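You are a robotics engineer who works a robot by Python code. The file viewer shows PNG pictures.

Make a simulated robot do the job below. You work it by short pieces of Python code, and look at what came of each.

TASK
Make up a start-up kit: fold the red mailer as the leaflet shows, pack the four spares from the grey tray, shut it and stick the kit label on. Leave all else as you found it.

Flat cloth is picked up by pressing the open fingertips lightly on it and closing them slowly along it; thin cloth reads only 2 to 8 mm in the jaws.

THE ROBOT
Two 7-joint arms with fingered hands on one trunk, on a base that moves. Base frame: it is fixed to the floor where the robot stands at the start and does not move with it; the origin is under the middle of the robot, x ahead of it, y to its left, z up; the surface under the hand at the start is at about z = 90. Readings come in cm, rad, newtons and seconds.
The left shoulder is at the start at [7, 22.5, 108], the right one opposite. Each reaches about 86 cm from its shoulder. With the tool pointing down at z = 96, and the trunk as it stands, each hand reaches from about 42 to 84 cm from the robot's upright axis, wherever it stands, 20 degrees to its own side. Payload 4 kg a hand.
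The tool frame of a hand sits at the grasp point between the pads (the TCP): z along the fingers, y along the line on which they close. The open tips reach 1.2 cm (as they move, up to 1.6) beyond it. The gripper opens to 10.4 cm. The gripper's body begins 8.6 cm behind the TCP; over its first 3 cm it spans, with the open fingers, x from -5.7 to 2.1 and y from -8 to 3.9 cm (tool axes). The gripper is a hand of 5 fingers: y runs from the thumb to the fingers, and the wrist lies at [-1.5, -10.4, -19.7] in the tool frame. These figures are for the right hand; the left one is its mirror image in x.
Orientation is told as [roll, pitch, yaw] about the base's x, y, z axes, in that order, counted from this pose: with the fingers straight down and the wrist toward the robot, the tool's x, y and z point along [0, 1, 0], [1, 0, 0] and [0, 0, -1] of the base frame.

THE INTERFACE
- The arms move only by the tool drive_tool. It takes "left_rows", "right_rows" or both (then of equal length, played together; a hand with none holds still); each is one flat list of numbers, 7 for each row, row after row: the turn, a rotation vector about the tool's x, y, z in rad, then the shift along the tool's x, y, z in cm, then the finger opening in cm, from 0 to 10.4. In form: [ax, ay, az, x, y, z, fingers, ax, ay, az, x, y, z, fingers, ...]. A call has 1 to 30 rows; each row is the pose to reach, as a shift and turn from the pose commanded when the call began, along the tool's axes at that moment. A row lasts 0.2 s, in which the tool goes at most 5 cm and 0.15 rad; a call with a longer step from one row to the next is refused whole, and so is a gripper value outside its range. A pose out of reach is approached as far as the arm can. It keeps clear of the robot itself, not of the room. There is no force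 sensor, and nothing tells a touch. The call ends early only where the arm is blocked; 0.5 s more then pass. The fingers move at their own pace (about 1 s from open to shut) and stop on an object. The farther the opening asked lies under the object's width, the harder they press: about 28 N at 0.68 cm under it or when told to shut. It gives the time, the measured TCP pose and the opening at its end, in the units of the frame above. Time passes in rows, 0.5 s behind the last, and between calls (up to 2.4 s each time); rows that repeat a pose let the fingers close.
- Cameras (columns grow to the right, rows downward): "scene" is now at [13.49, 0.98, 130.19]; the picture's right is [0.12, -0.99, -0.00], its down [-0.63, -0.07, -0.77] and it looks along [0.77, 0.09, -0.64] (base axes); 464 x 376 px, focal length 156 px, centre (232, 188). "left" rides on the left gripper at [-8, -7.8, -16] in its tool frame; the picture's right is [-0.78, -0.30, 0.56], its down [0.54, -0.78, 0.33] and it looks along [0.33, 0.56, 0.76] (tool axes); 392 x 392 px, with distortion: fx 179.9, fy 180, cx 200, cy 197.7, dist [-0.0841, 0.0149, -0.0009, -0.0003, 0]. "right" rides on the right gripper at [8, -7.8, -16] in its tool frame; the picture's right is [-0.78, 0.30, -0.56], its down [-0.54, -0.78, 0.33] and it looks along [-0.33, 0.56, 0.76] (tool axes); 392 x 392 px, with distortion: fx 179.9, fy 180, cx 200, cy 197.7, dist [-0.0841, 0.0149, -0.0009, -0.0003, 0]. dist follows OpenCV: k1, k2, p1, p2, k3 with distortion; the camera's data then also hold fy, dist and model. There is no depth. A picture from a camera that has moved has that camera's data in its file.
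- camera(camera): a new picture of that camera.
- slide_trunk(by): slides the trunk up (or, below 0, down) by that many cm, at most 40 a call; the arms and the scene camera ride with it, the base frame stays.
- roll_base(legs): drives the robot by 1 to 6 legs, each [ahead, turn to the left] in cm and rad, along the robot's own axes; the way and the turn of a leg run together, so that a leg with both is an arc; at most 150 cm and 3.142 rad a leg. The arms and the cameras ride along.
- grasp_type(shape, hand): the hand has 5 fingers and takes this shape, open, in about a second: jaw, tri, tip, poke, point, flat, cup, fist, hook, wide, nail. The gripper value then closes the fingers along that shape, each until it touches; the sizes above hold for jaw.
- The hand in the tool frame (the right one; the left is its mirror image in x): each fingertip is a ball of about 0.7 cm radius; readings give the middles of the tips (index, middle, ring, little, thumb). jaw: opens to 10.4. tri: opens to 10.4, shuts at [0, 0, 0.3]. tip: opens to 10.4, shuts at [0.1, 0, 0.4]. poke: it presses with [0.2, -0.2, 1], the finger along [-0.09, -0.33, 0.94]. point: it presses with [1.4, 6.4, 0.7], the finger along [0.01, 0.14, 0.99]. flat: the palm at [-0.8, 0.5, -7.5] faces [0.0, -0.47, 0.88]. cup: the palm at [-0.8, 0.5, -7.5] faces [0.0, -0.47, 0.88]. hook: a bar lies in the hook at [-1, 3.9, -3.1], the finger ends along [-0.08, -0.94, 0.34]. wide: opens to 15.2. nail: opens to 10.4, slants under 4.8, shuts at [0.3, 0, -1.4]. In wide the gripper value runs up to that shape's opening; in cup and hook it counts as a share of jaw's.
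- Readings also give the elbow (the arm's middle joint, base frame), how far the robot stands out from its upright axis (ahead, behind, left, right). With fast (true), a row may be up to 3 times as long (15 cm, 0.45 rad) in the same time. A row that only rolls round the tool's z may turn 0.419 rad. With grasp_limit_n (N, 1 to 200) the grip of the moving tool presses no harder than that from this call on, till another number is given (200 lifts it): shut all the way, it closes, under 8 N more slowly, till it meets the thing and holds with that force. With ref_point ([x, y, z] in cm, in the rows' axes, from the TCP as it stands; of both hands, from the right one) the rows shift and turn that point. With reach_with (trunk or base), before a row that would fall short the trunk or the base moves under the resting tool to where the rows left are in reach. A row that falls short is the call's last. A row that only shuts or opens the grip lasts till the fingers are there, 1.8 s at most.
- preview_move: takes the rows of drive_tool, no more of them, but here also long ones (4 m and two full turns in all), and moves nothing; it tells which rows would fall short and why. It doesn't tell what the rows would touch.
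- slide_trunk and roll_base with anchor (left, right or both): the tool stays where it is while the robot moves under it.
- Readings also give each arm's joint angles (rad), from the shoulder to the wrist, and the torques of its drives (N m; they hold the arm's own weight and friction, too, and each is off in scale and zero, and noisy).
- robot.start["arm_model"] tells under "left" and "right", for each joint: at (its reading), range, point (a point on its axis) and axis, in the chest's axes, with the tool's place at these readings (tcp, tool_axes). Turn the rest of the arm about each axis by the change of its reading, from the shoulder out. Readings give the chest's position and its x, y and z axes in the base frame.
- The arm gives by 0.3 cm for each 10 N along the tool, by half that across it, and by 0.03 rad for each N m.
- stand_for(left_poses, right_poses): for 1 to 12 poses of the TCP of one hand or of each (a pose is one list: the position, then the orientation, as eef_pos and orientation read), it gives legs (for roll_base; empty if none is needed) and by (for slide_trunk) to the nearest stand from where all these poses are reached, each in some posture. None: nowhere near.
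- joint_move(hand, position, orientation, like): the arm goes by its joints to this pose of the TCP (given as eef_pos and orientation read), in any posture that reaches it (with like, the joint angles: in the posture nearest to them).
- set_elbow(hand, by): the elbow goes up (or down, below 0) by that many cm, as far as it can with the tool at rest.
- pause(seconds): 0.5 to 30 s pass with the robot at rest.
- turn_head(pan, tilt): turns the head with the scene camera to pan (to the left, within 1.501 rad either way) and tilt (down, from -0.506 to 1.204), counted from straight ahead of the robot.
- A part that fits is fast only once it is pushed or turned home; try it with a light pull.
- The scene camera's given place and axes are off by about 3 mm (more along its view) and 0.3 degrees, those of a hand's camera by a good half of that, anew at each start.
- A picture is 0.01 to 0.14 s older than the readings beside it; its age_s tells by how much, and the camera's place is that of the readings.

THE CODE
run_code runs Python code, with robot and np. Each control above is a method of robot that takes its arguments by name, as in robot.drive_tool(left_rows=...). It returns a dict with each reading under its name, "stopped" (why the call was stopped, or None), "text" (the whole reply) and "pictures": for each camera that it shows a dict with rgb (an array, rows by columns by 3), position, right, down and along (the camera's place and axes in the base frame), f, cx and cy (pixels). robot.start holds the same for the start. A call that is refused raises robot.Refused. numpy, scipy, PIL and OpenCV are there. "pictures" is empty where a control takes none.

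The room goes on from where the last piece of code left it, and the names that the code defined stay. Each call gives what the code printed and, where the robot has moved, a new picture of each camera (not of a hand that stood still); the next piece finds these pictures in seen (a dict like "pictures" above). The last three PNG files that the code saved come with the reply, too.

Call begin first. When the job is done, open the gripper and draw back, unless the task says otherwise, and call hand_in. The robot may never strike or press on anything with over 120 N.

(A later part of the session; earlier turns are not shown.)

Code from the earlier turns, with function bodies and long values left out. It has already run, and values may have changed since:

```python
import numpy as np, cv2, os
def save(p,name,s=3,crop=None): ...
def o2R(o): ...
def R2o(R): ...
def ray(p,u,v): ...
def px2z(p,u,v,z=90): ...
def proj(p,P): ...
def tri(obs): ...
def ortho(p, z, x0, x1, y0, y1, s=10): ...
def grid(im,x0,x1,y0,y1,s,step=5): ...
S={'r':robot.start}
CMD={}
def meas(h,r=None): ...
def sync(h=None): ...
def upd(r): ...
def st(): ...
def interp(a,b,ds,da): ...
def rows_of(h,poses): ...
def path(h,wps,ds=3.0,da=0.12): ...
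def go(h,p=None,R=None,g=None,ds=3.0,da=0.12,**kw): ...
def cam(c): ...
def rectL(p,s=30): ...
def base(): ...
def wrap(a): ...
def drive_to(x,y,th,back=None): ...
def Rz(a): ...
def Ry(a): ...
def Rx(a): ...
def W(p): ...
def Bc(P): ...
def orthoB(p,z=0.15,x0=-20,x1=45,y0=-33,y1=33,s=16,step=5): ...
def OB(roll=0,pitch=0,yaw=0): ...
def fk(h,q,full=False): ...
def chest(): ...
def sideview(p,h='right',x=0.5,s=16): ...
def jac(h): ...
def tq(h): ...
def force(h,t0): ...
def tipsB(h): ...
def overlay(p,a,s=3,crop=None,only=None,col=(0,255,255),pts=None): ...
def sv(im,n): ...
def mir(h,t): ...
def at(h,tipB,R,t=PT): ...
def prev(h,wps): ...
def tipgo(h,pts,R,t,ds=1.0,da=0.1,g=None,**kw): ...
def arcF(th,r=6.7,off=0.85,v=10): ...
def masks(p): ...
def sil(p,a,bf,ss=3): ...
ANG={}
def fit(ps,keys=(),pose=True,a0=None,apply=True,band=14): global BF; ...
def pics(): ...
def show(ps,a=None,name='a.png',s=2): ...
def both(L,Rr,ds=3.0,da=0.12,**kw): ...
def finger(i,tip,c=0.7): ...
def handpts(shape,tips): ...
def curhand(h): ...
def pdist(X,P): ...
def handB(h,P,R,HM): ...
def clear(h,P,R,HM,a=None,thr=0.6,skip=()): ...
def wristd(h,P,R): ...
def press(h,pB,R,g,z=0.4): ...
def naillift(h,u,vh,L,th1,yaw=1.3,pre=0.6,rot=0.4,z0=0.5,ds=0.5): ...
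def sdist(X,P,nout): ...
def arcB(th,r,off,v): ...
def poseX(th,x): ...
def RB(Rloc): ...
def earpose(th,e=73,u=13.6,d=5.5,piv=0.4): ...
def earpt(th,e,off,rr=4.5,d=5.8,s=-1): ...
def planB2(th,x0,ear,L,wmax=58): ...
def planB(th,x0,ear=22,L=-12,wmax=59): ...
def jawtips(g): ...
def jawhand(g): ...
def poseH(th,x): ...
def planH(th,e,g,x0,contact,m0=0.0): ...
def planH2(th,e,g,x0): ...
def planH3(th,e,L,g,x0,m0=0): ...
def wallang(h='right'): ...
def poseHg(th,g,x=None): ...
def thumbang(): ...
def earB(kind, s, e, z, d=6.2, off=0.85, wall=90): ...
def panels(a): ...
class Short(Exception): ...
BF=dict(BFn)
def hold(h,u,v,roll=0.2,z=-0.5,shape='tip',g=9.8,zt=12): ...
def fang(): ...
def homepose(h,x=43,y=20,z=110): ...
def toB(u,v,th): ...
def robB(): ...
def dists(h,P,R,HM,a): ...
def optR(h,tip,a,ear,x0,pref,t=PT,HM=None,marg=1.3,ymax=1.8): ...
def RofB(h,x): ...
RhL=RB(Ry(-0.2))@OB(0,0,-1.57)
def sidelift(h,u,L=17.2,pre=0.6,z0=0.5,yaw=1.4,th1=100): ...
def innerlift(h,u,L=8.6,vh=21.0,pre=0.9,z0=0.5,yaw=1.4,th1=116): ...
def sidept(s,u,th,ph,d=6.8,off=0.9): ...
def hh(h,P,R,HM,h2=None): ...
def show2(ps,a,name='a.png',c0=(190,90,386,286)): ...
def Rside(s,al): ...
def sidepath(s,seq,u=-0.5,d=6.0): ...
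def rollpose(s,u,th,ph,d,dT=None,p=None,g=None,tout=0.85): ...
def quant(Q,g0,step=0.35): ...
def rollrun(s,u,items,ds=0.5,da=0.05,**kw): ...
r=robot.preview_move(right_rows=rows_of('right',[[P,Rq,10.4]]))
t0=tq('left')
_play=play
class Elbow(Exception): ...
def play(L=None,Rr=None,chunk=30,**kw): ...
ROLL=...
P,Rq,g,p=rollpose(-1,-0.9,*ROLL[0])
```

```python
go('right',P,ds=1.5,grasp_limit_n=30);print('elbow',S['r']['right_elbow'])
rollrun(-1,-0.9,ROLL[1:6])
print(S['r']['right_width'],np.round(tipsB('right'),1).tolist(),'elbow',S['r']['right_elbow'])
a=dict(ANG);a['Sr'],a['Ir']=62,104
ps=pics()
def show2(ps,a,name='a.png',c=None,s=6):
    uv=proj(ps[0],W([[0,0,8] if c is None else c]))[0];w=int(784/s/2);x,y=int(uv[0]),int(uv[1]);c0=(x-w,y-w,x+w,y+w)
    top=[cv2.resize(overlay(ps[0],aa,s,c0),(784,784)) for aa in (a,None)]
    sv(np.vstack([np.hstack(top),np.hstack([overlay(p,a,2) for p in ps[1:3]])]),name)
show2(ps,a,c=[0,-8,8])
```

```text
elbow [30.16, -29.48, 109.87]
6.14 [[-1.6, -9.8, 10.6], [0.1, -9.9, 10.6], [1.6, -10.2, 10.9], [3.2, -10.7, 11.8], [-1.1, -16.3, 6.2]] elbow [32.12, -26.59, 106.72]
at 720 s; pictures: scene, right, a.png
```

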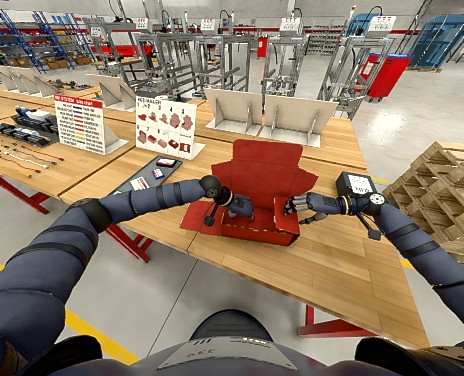

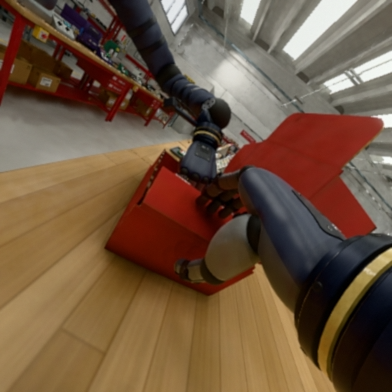

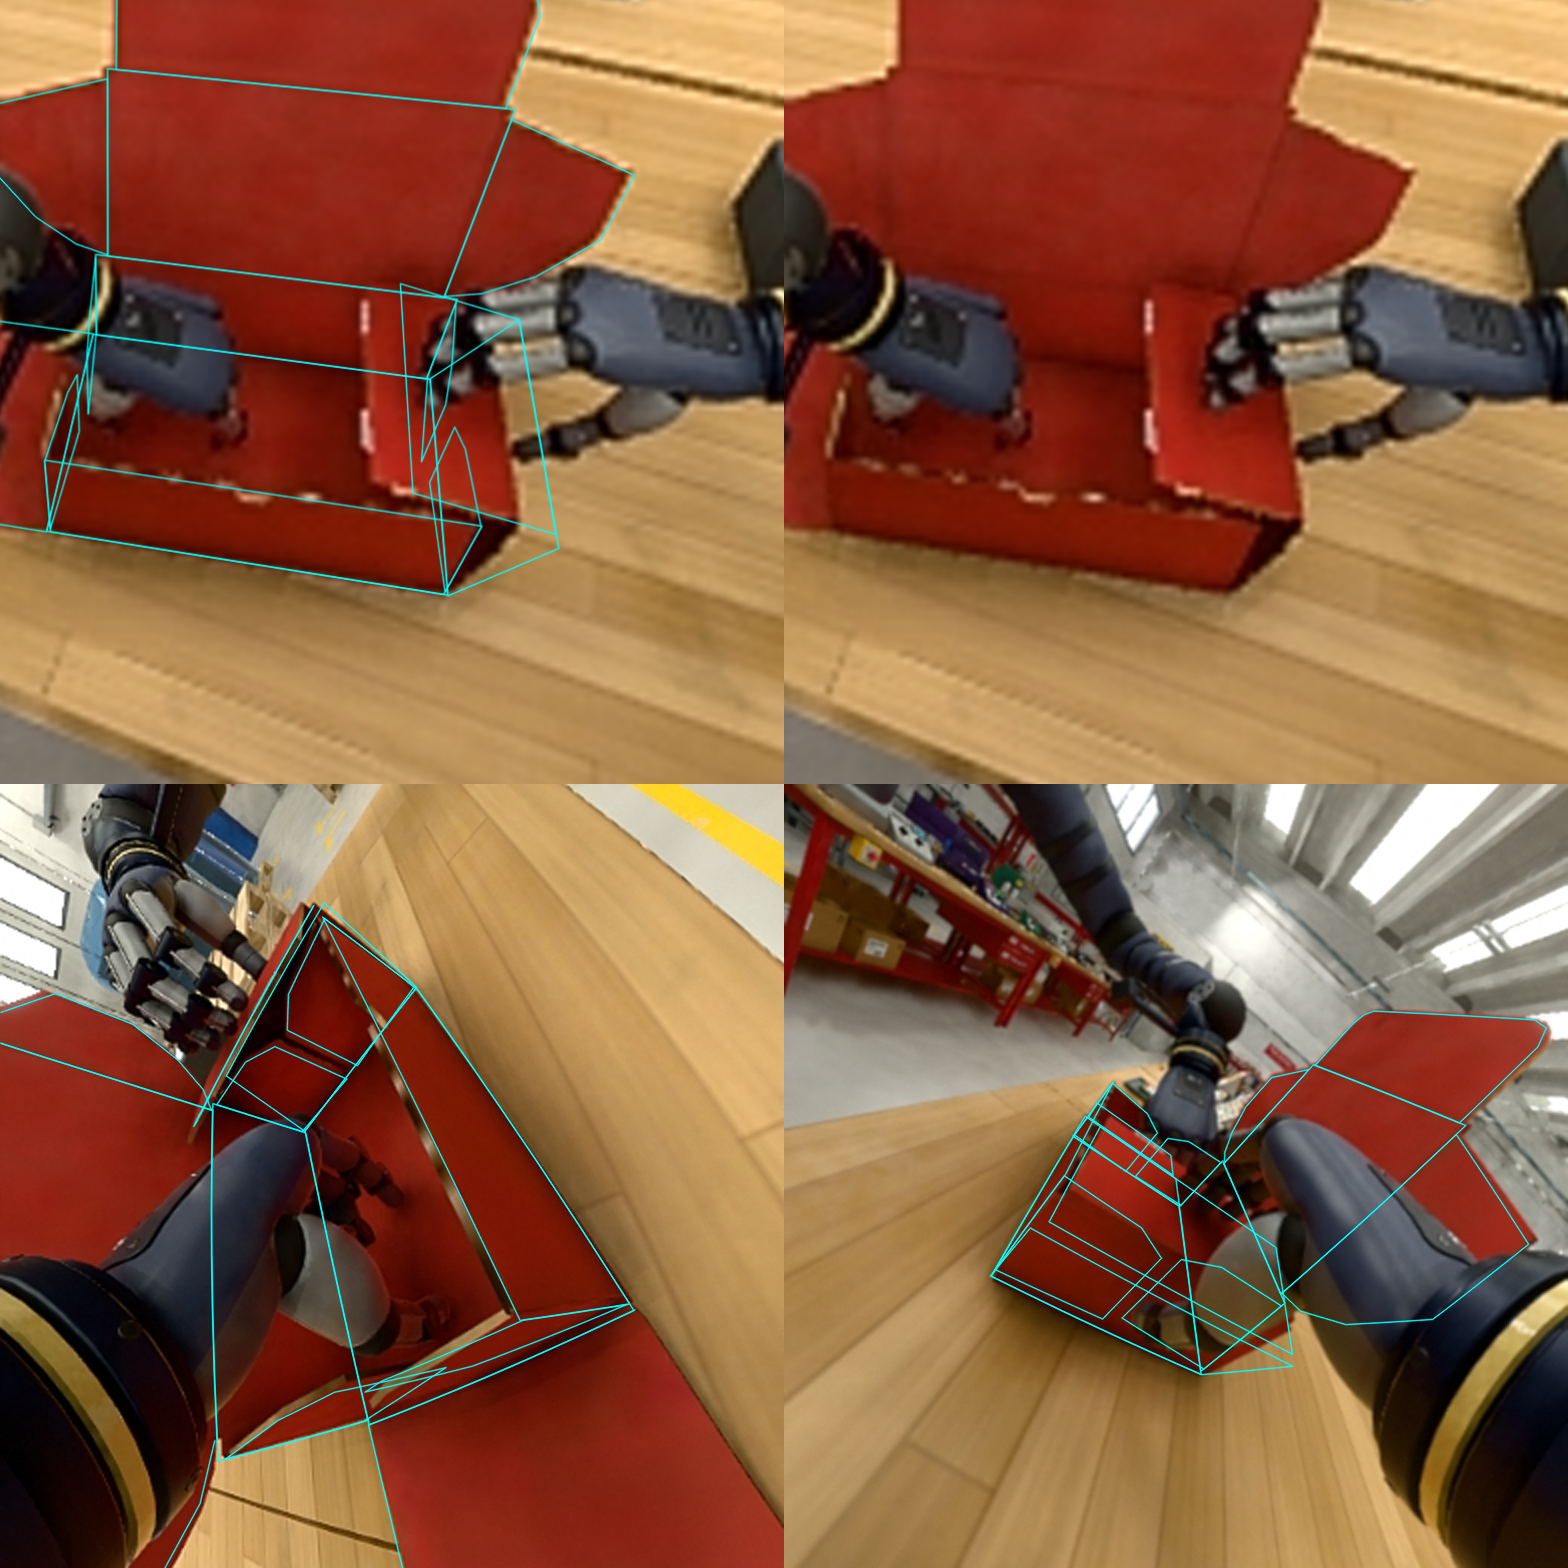

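```python
rollrun(-1,-0.9,ROLL[6:12])
print(S['r']['right_width'],np.round(tipsB('right'),1).tolist(),'elbow',S['r']['right_elbow'])
a=dict(ANG);a['Sr'],a['Ir']=90,146
ps=pics();show2(ps,a,c=[0,-8,8])
```

```text
3.75 [[-1.7, -8.4, 5.2], [0.1, -8.1, 5.2], [1.7, -8.6, 5.6], [3.2, -8.5, 6.8], [-1.1, -13.2, 4.6]] elbow [37.58, -25.14, 108.53]
at 724 s; pictures: scene, right, a.png
```

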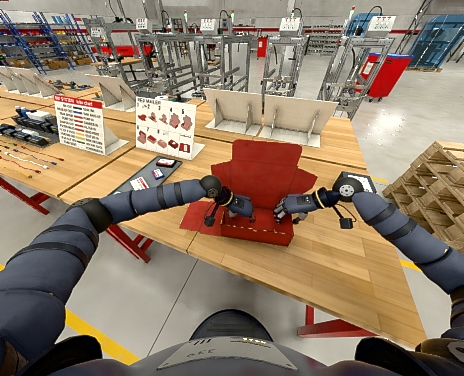

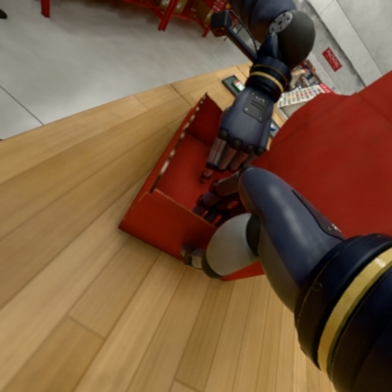

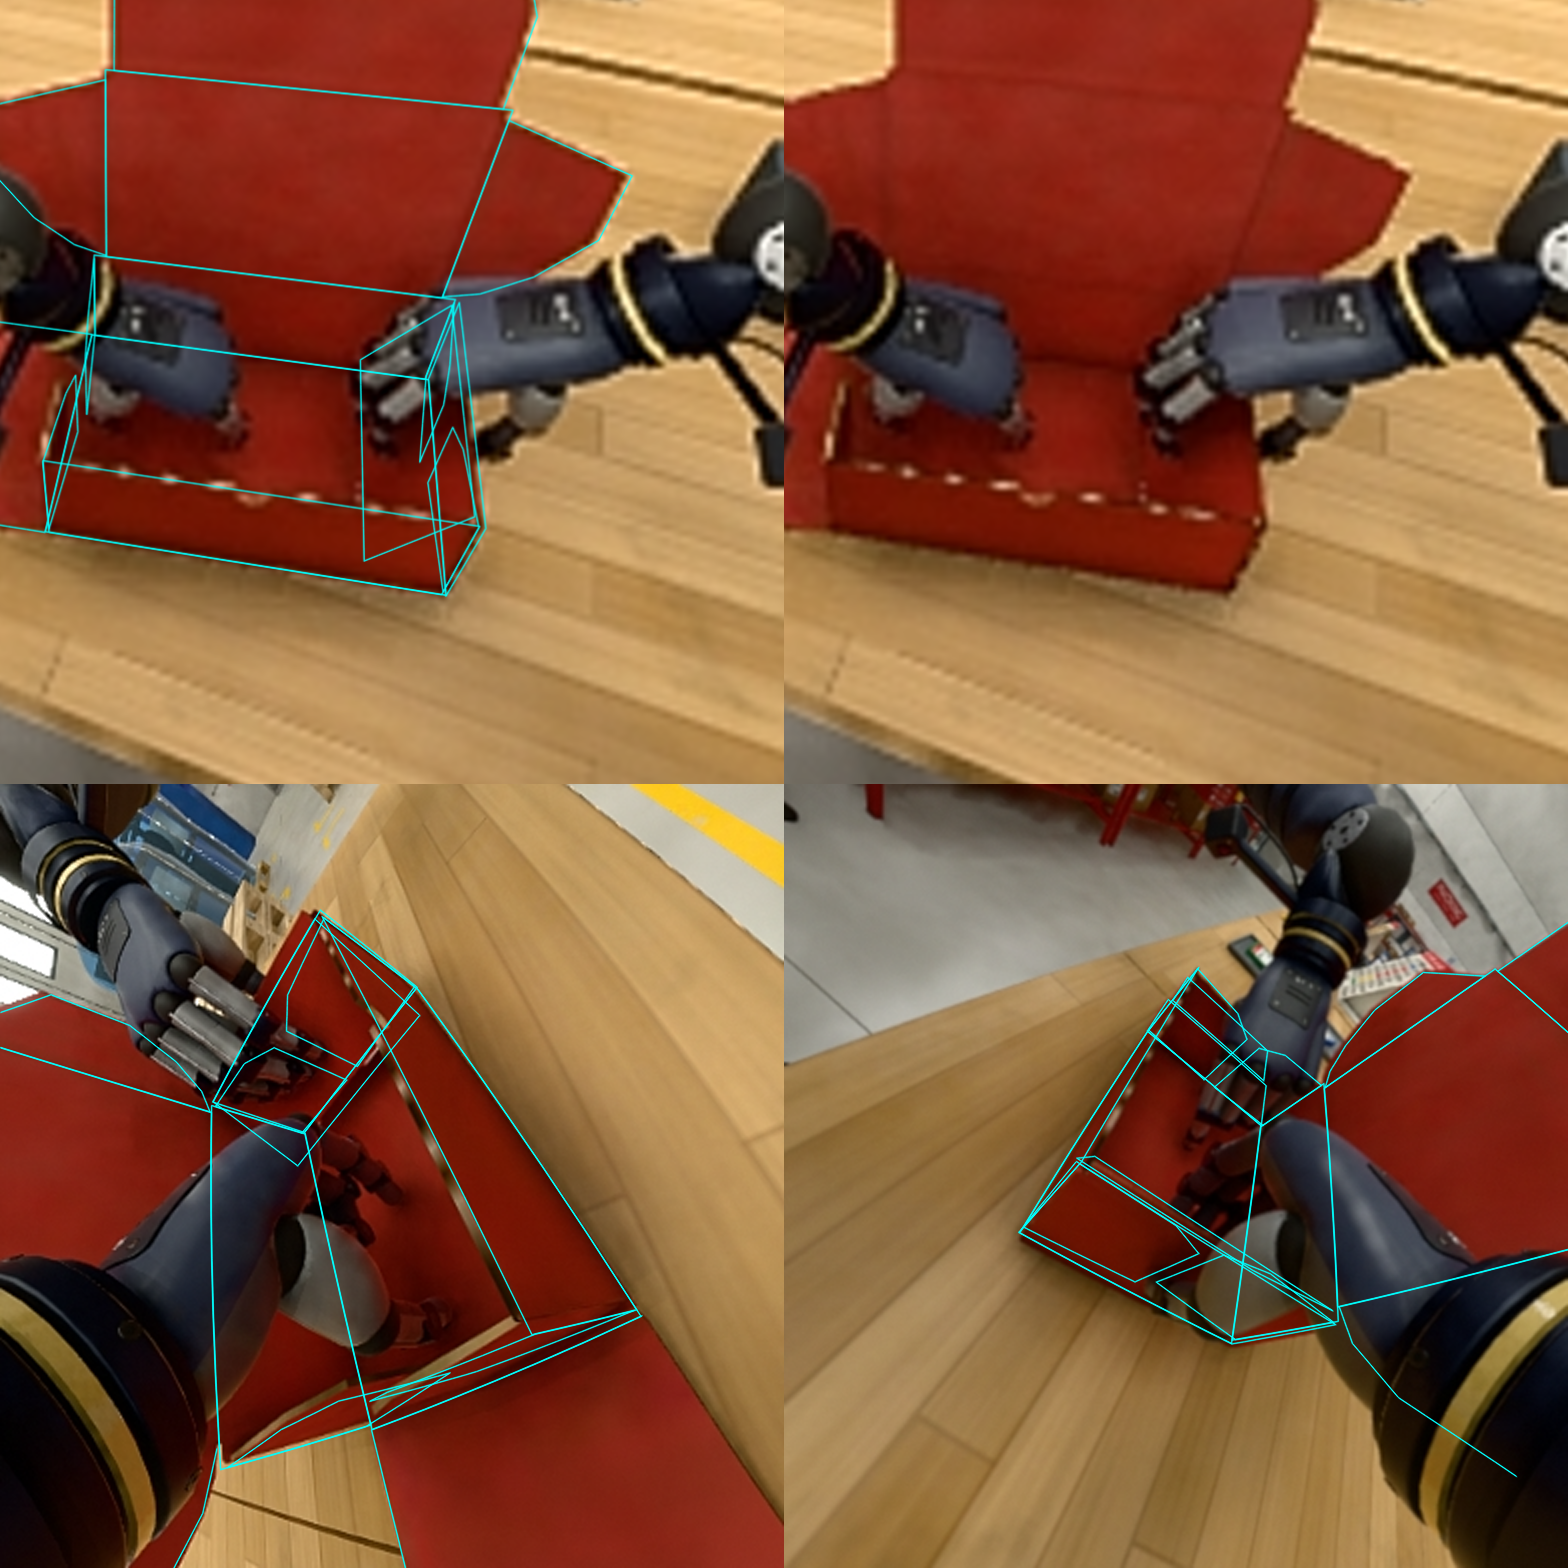

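```python
ims=[]
for it in ROLL[12:]:
    rollrun(-1,-0.9,[it]);print(it[1],'cmd g',round(CMD['right'][2],2),'w',S['r']['right_width'],np.round(tipsB('right')[[0,1,2,4]],1).tolist())
    ims.append(cv2.resize(cam('left')['rgb'][50:200,80:230],None,fx=5,fy=5,interpolation=cv2.INTER_CUBIC))
sv(np.vstack([np.hstack(ims[:2]),np.hstack(ims[2:4])]),'a.png')
```

```text
158 cmd g 2.72 w 2.64 [[-1.5, -10.1, 4.7], [0.1, -9.9, 4.7], [1.7, -9.9, 5.0], [-1.1, -13.2, 4.6]]
168 cmd g 1.94 w 2.22 [[-1.7, -10.6, 4.3], [-0.0, -10.5, 4.3], [1.6, -10.5, 4.6], [-1.1, -13.3, 4.4]]
176 cmd g 1.3 w 1.63 [[-1.6, -10.9, 4.2], [0.0, -10.8, 4.3], [1.7, -11.0, 4.6], [-1.1, -13.3, 4.5]]
181 cmd g 0.89 w 1.48 [[-1.7, -10.9, 4.2], [-0.1, -10.9, 4.3], [1.6, -10.9, 4.6], [-1.1, -13.3, 4.5]]
at 727 s; pictures: scene, right, left, a.png
```

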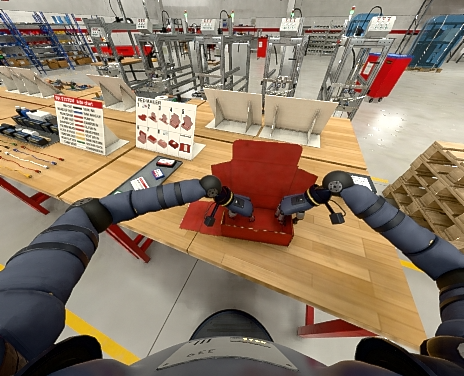

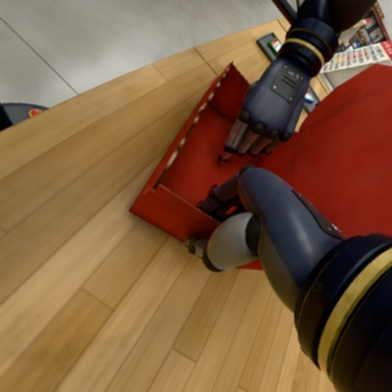

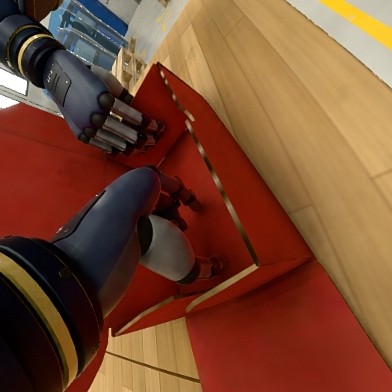

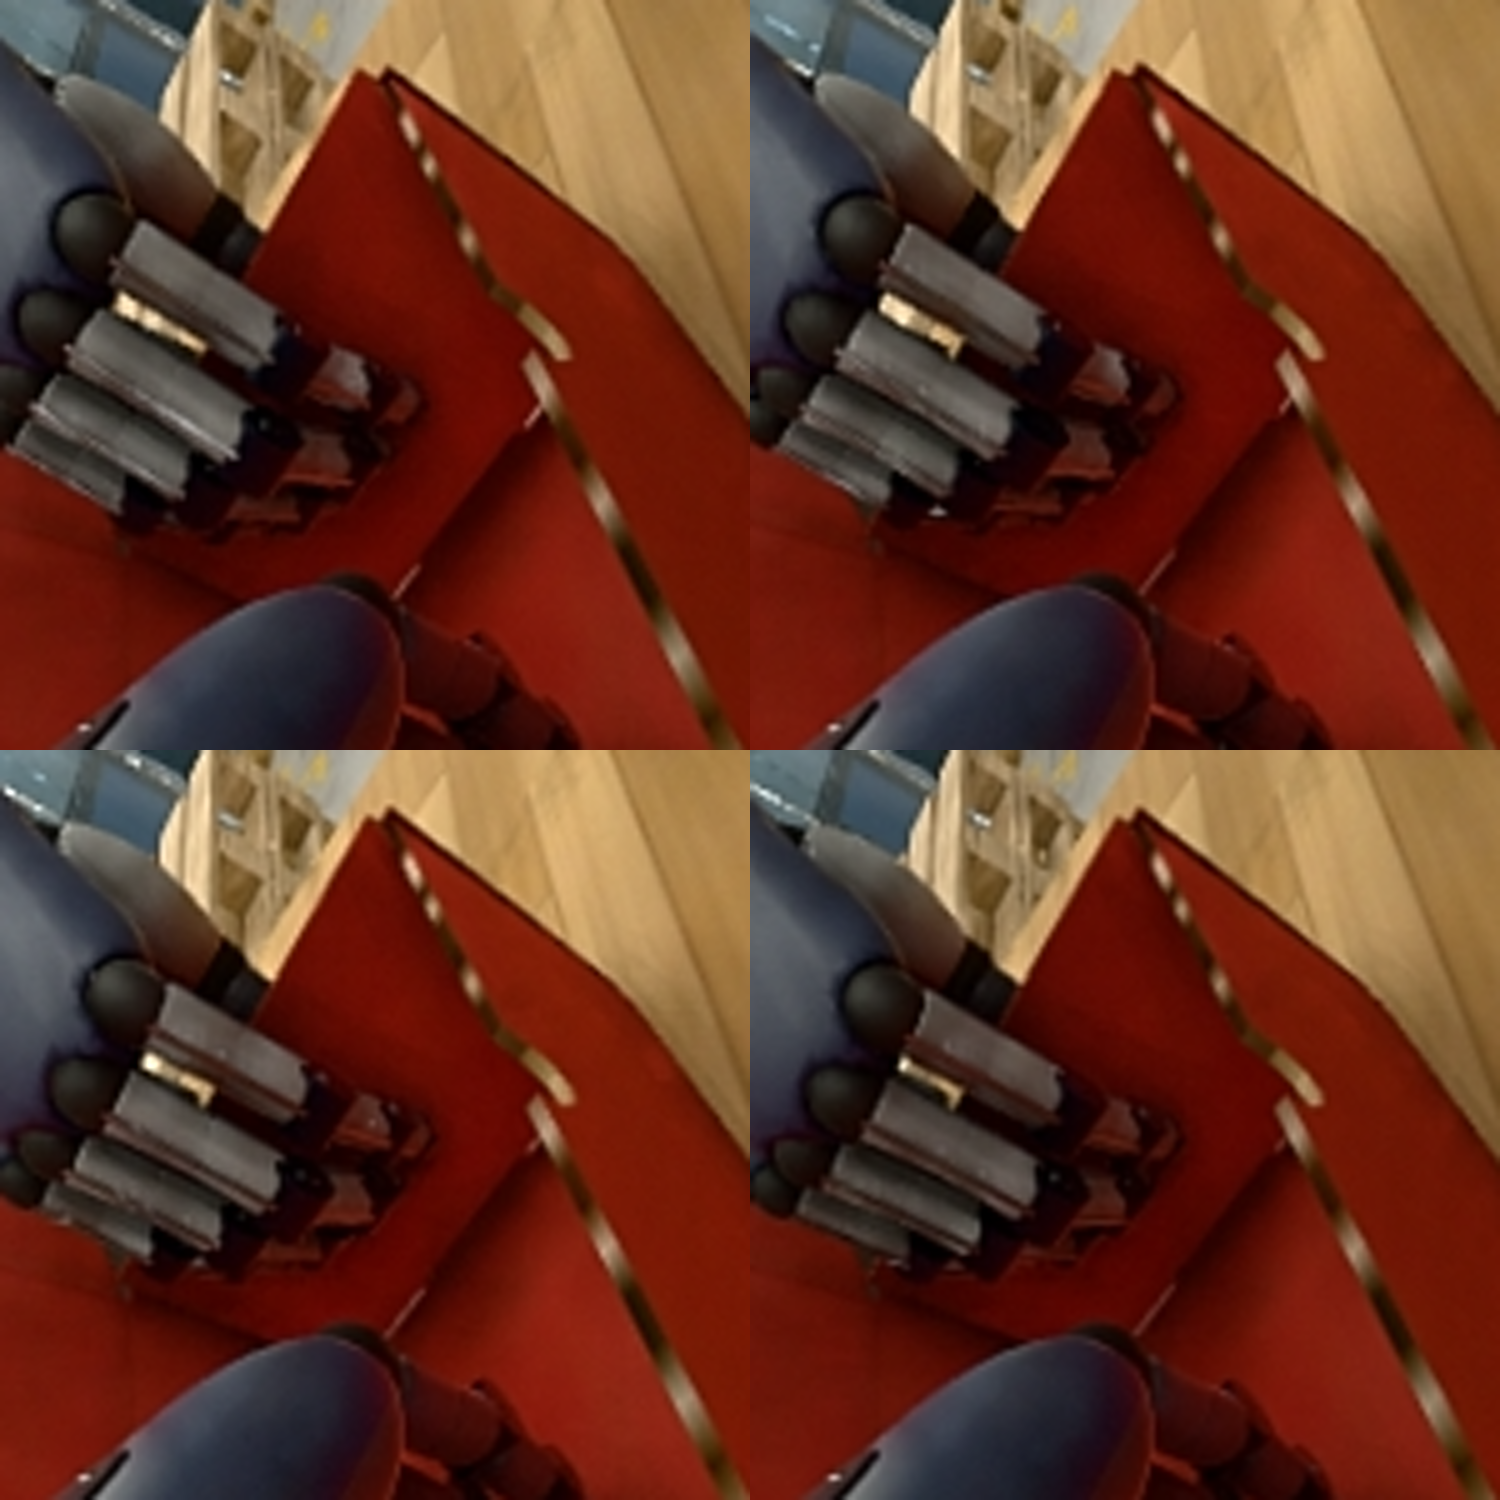

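```python
play(None,[[CMD['right'][0],CMD['right'][1],0.0]]*4,grasp_limit_n=200)
print('w',S['r']['right_width'],np.round(tipsB('right')[[0,1,2,4]],2).tolist())
a=dict(ANG);a['Sr'],a['Ir']=90,180
p=cam('left')
sv(np.hstack([overlay(p,a,6,(110,50,240,200),only=['Ir','Sr','base']),overlay(p,None,6,(110,50,240,200))]),'a.png')
```

```text
w 1.47 [[-1.79, -11.04, 4.15], [-0.06, -11.02, 4.2], [1.65, -10.88, 4.5], [-1.14, -13.21, 4.63]]
at 729 s; pictures: scene, a.png
```

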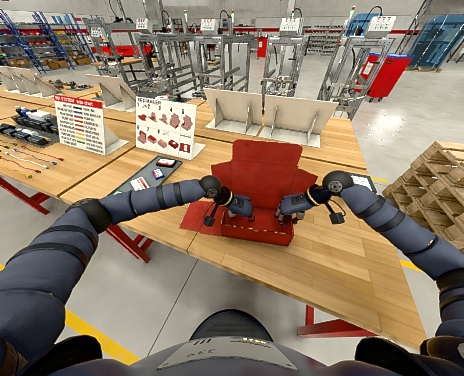

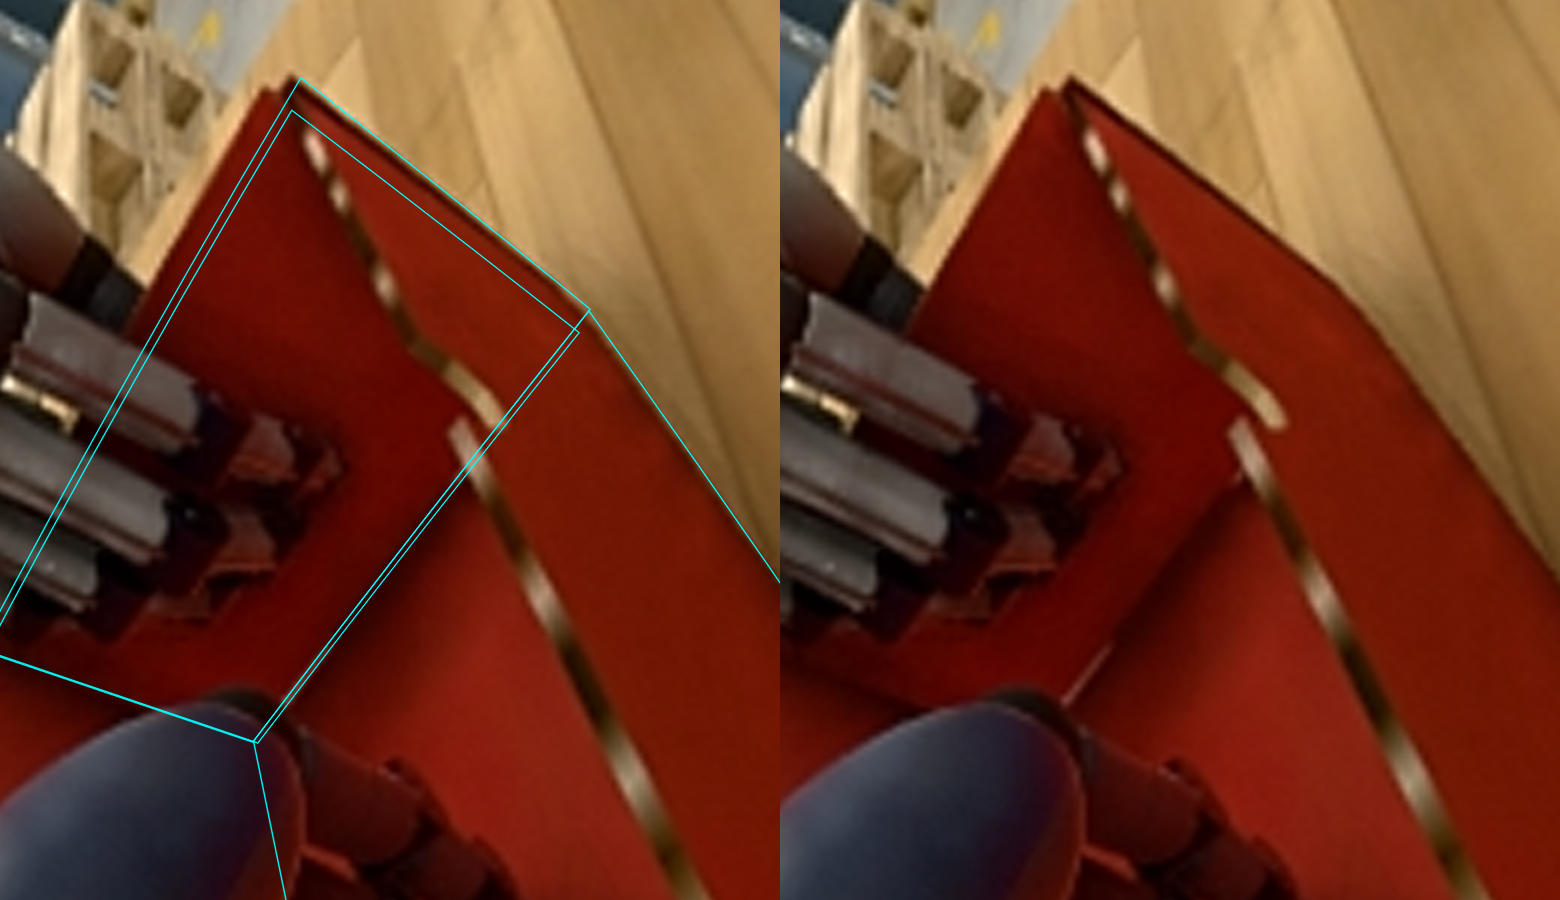

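```python
go('right',g=2.5);go('right',g=6.5)
p1=cam('left')
tipgo('right',[[-0.9,-12.3,15]],OB(0,-0.05,1.57),np.zeros(3),ds=2)
a=dict(ANG);a['Sr'],a['Ir']=90,180
ps=pics();show2(ps,a,c=[0,-8,8])
sv(np.hstack([overlay(p1,None,6,(110,50,240,200)),overlay(ps[1],None,6,(110,50,240,200))]),'b.png')
```

```text
at 733 s; pictures: scene, right, a.png, b.png
```

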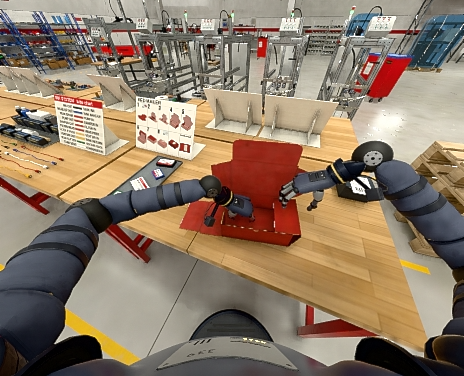

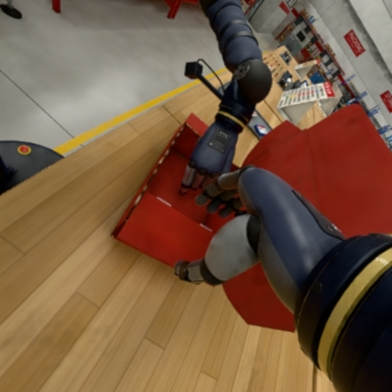

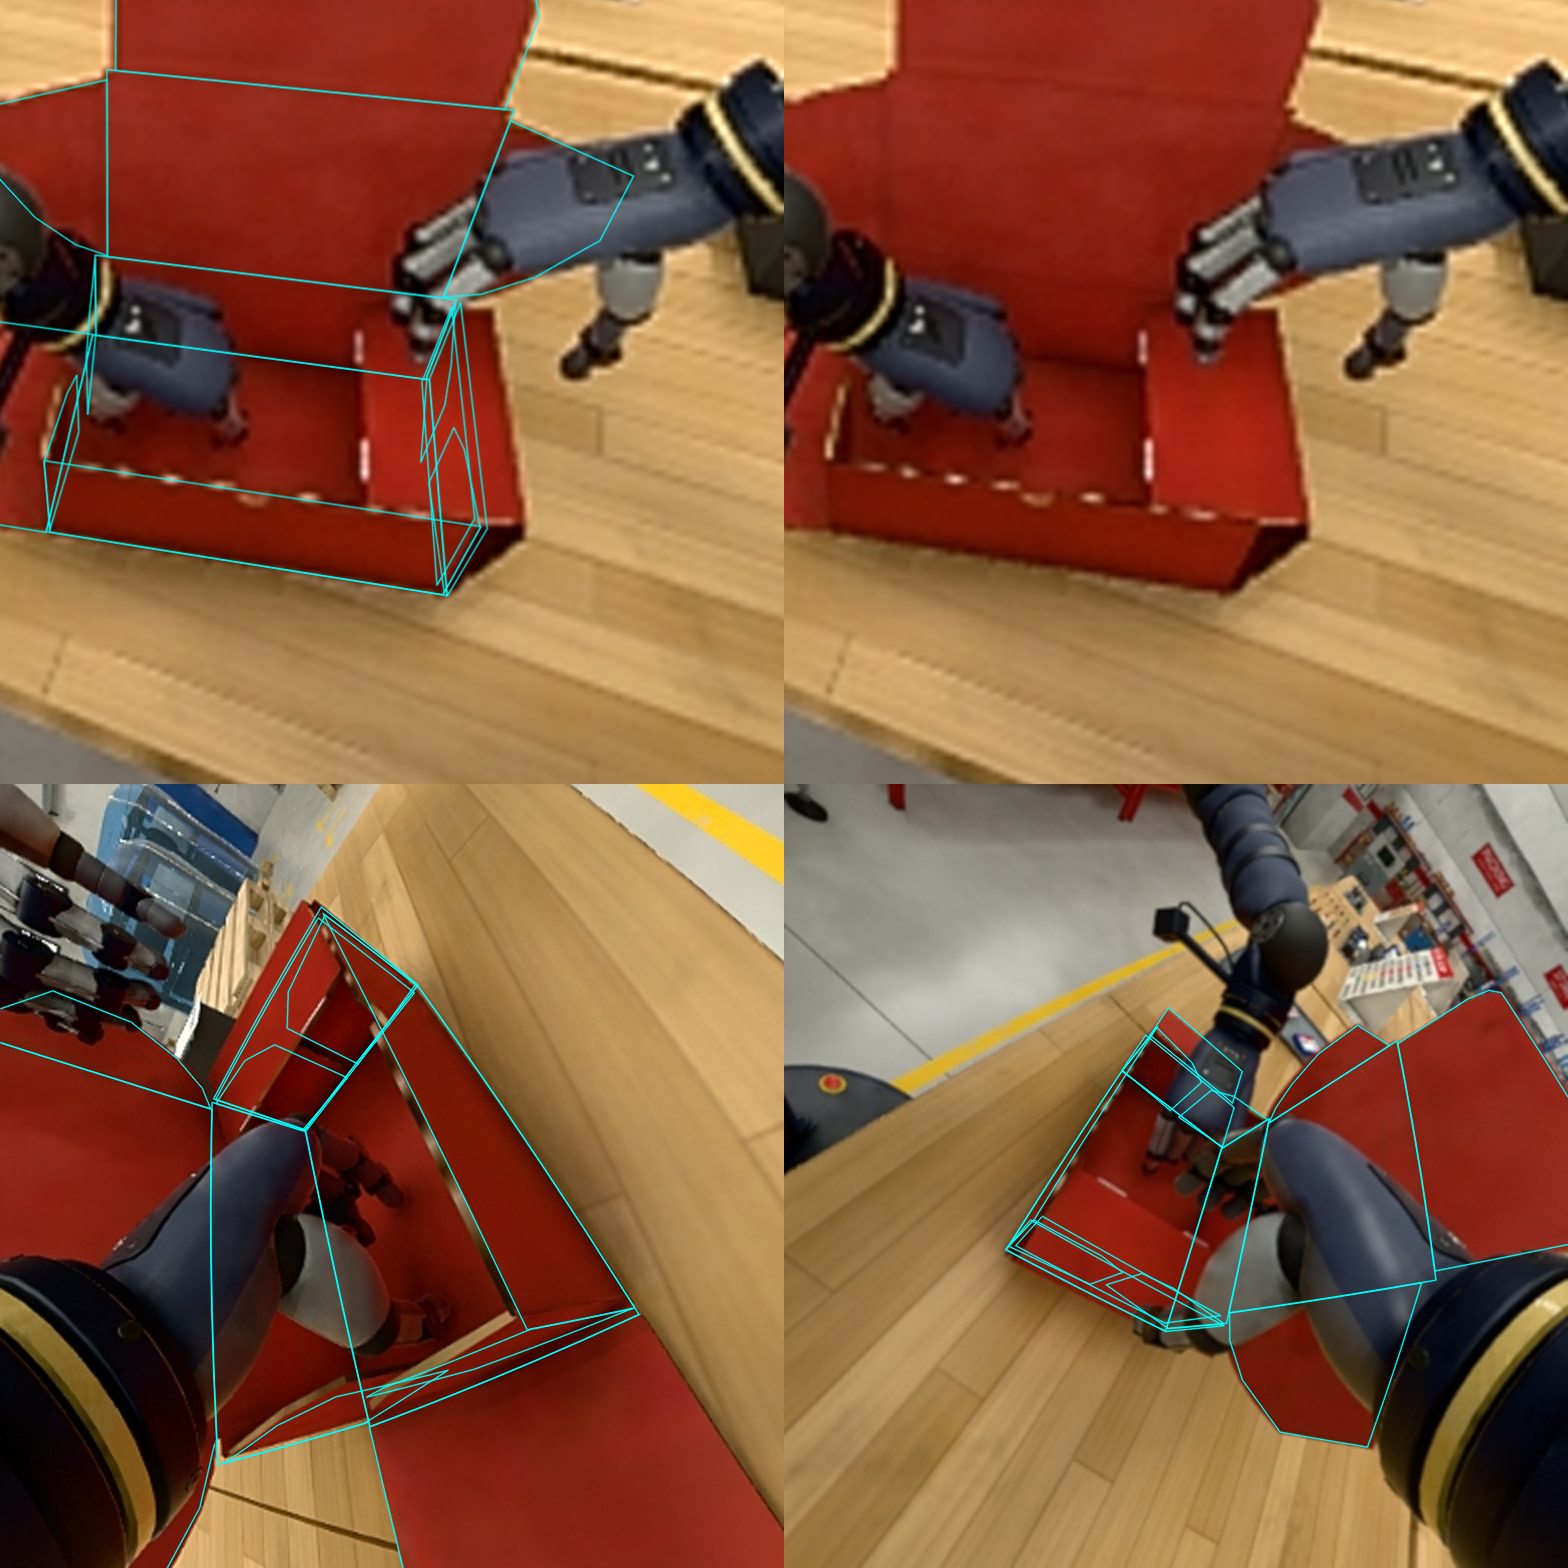

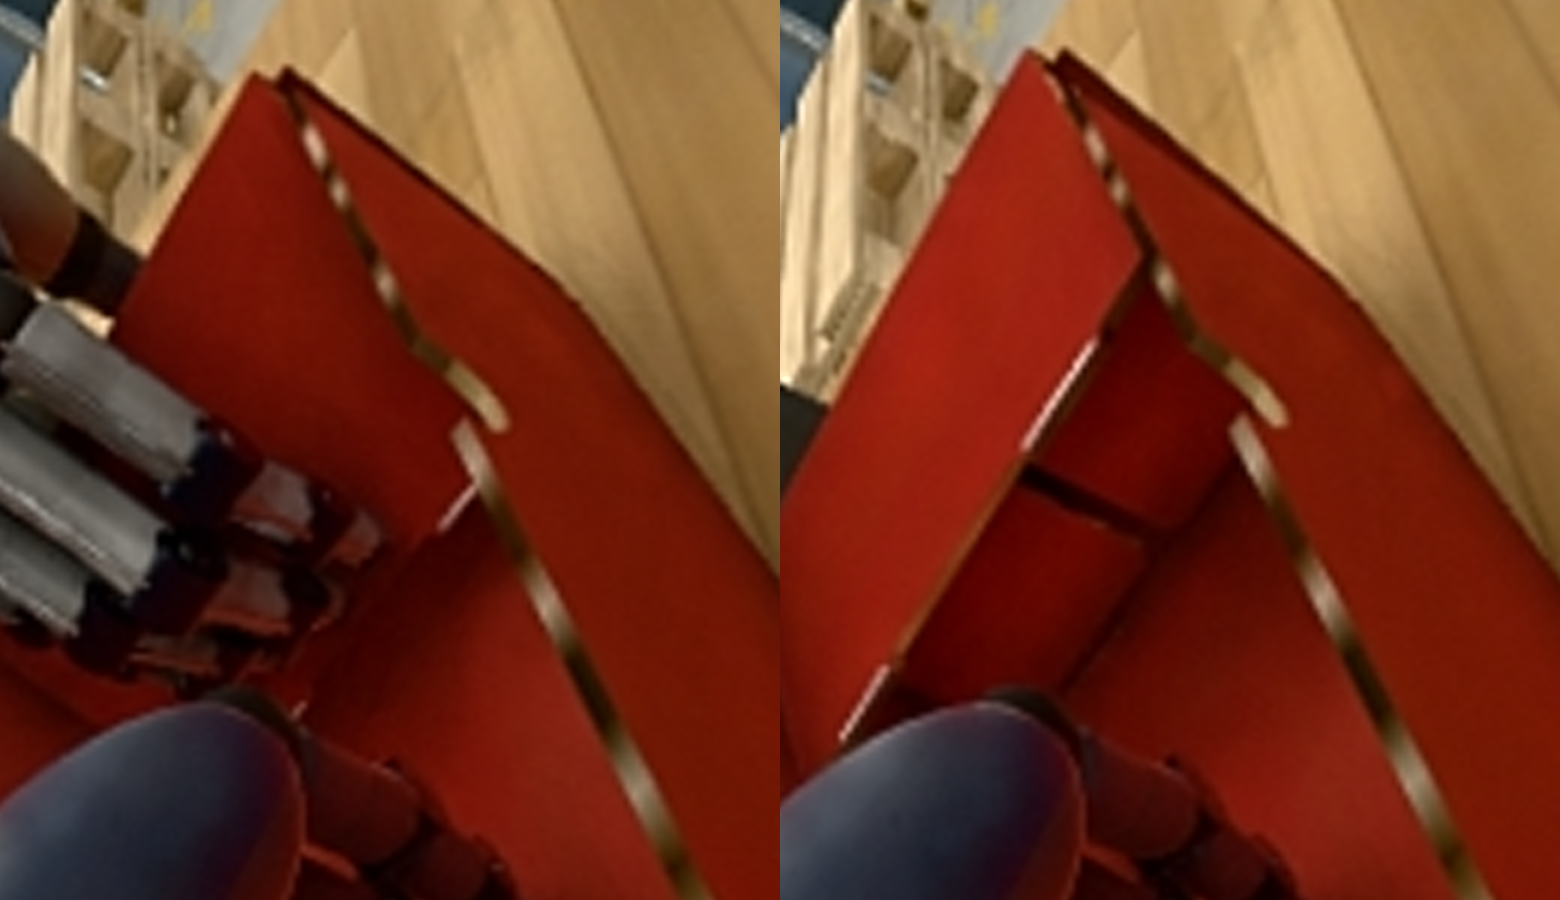

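```python
ANG['Sr'],ANG['Ir']=74,122
P,Rq,g,p=rollpose(-1,-0.9,72,108,5.2,5.6,tout=1.8)
print(np.round(Bc(P),1),g,p,clear('right',P,Rq,jawhand(g),thr=1))
go('right',W([-0.9,-12.5,13]),Rq,g);go('right',P,ds=1.2,grasp_limit_n=30)
rollrun(-1,-0.9,[(76,118,5.1,5.4,None,None),(86,125,5.0,4.9,None,None)]+ROLL[10:])
play(None,[[CMD['right'][0],CMD['right'][1],0.0]]*3,grasp_limit_n=200)
print('w',S['r']['right_width'],np.round(tipsB('right')[[0,1,2,4]],2).tolist())
a=dict(ANG);a['Sr'],a['Ir']=90,180
def lz(cr=(110,50,240,200),aa=a): return overlay(cam('left'),aa,4,cr,only=['Ir'])
ims=[lz()];t0=tq('right')
P0,Rp=CMD['right'][:2];Tt=P0+Rp@np.array([0,-1.1,0.3])
for dp,dz in ((0.15,0.3),(0.3,0.8)):
    Rn=RB(Rx(-dp))@Rp
    go('right',Tt-Rn@np.array([0,-1.1,0.3])-[0,0,dz],Rn,ds=0.2,da=0.04)
    print(R2o(Rz(-BF['a'])@Rn),'w',S['r']['right_width'],np.round(tipsB('right')[[0,1,2,4]],2).tolist(),np.round(force('right',t0),1));ims.append(lz())
sv(np.hstack(ims),'a.png')
```

```text
[ -0.9 -12.7   7.5] 6.492202354237514 0.6185558930551678 
w 1.18 [[-1.68, -11.28, 4.12], [-0.05, -11.28, 4.21], [1.45, -11.19, 4.52], [-1.22, -13.29, 4.54]]
right err [-0.1  -0.1   0.68] 0.012
[-1.22777694e-04  2.48655110e-01  1.56997873e+00] w 1.14 [[-1.45, -11.39, 4.05], [0.08, -11.25, 4.09], [1.78, -11.21, 4.32], [-1.04, -13.16, 4.59]] [-2.5 -1.2  7.9]
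right err [-0.05  0.04  1.05] 0.021
[-2.55354542e-04  3.98655057e-01  1.56993644e+00] w 1.43 [[-1.5, -11.48, 3.77], [0.04, -11.21, 3.84], [1.77, -11.14, 4.03], [-1.0, -13.19, 4.59]] [-5.8 -2.8 17.2]
at 744 s; pictures: scene, right, left, a.png
```

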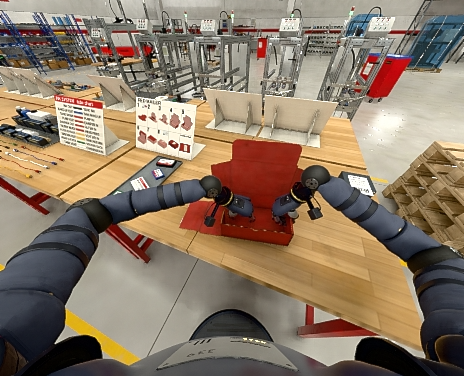

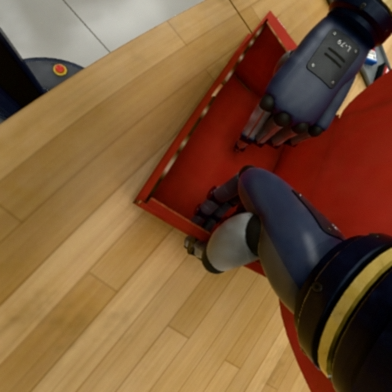

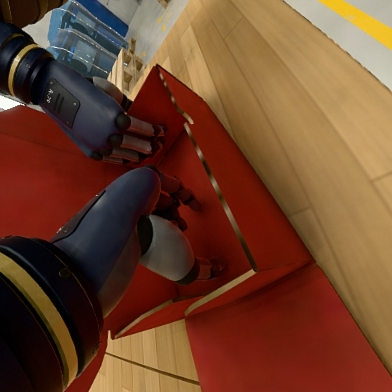

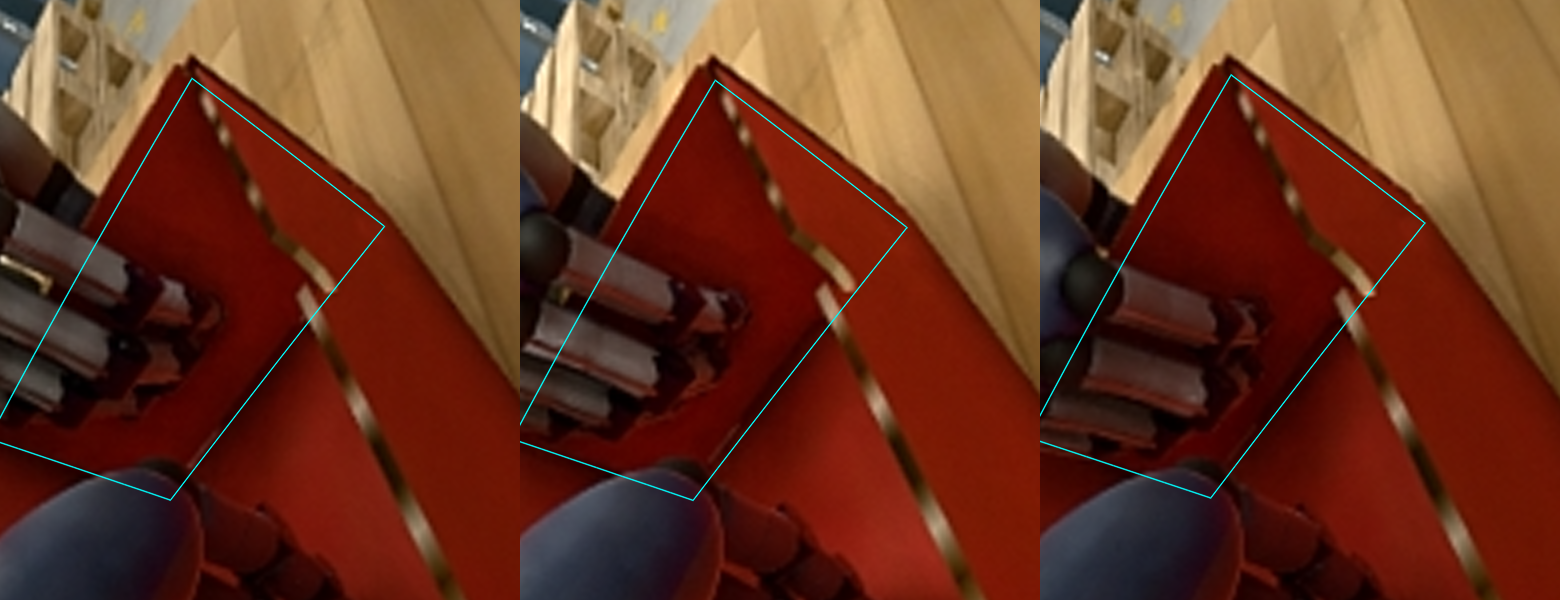

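```python
p0=cam('left')
go('right',Tt-Rn@np.array([0,-1.1,0.3]),Rn,ds=0.3);go('right',g=1.5);go('right',g=2.5);go('right',g=5)
p1=cam('left')
sv(np.hstack([overlay(p0,None,6,(110,50,240,200)),overlay(p1,None,6,(110,50,240,200))]),'b.png')
```

```text
at 748 s; pictures: scene, right, left, b.png
```

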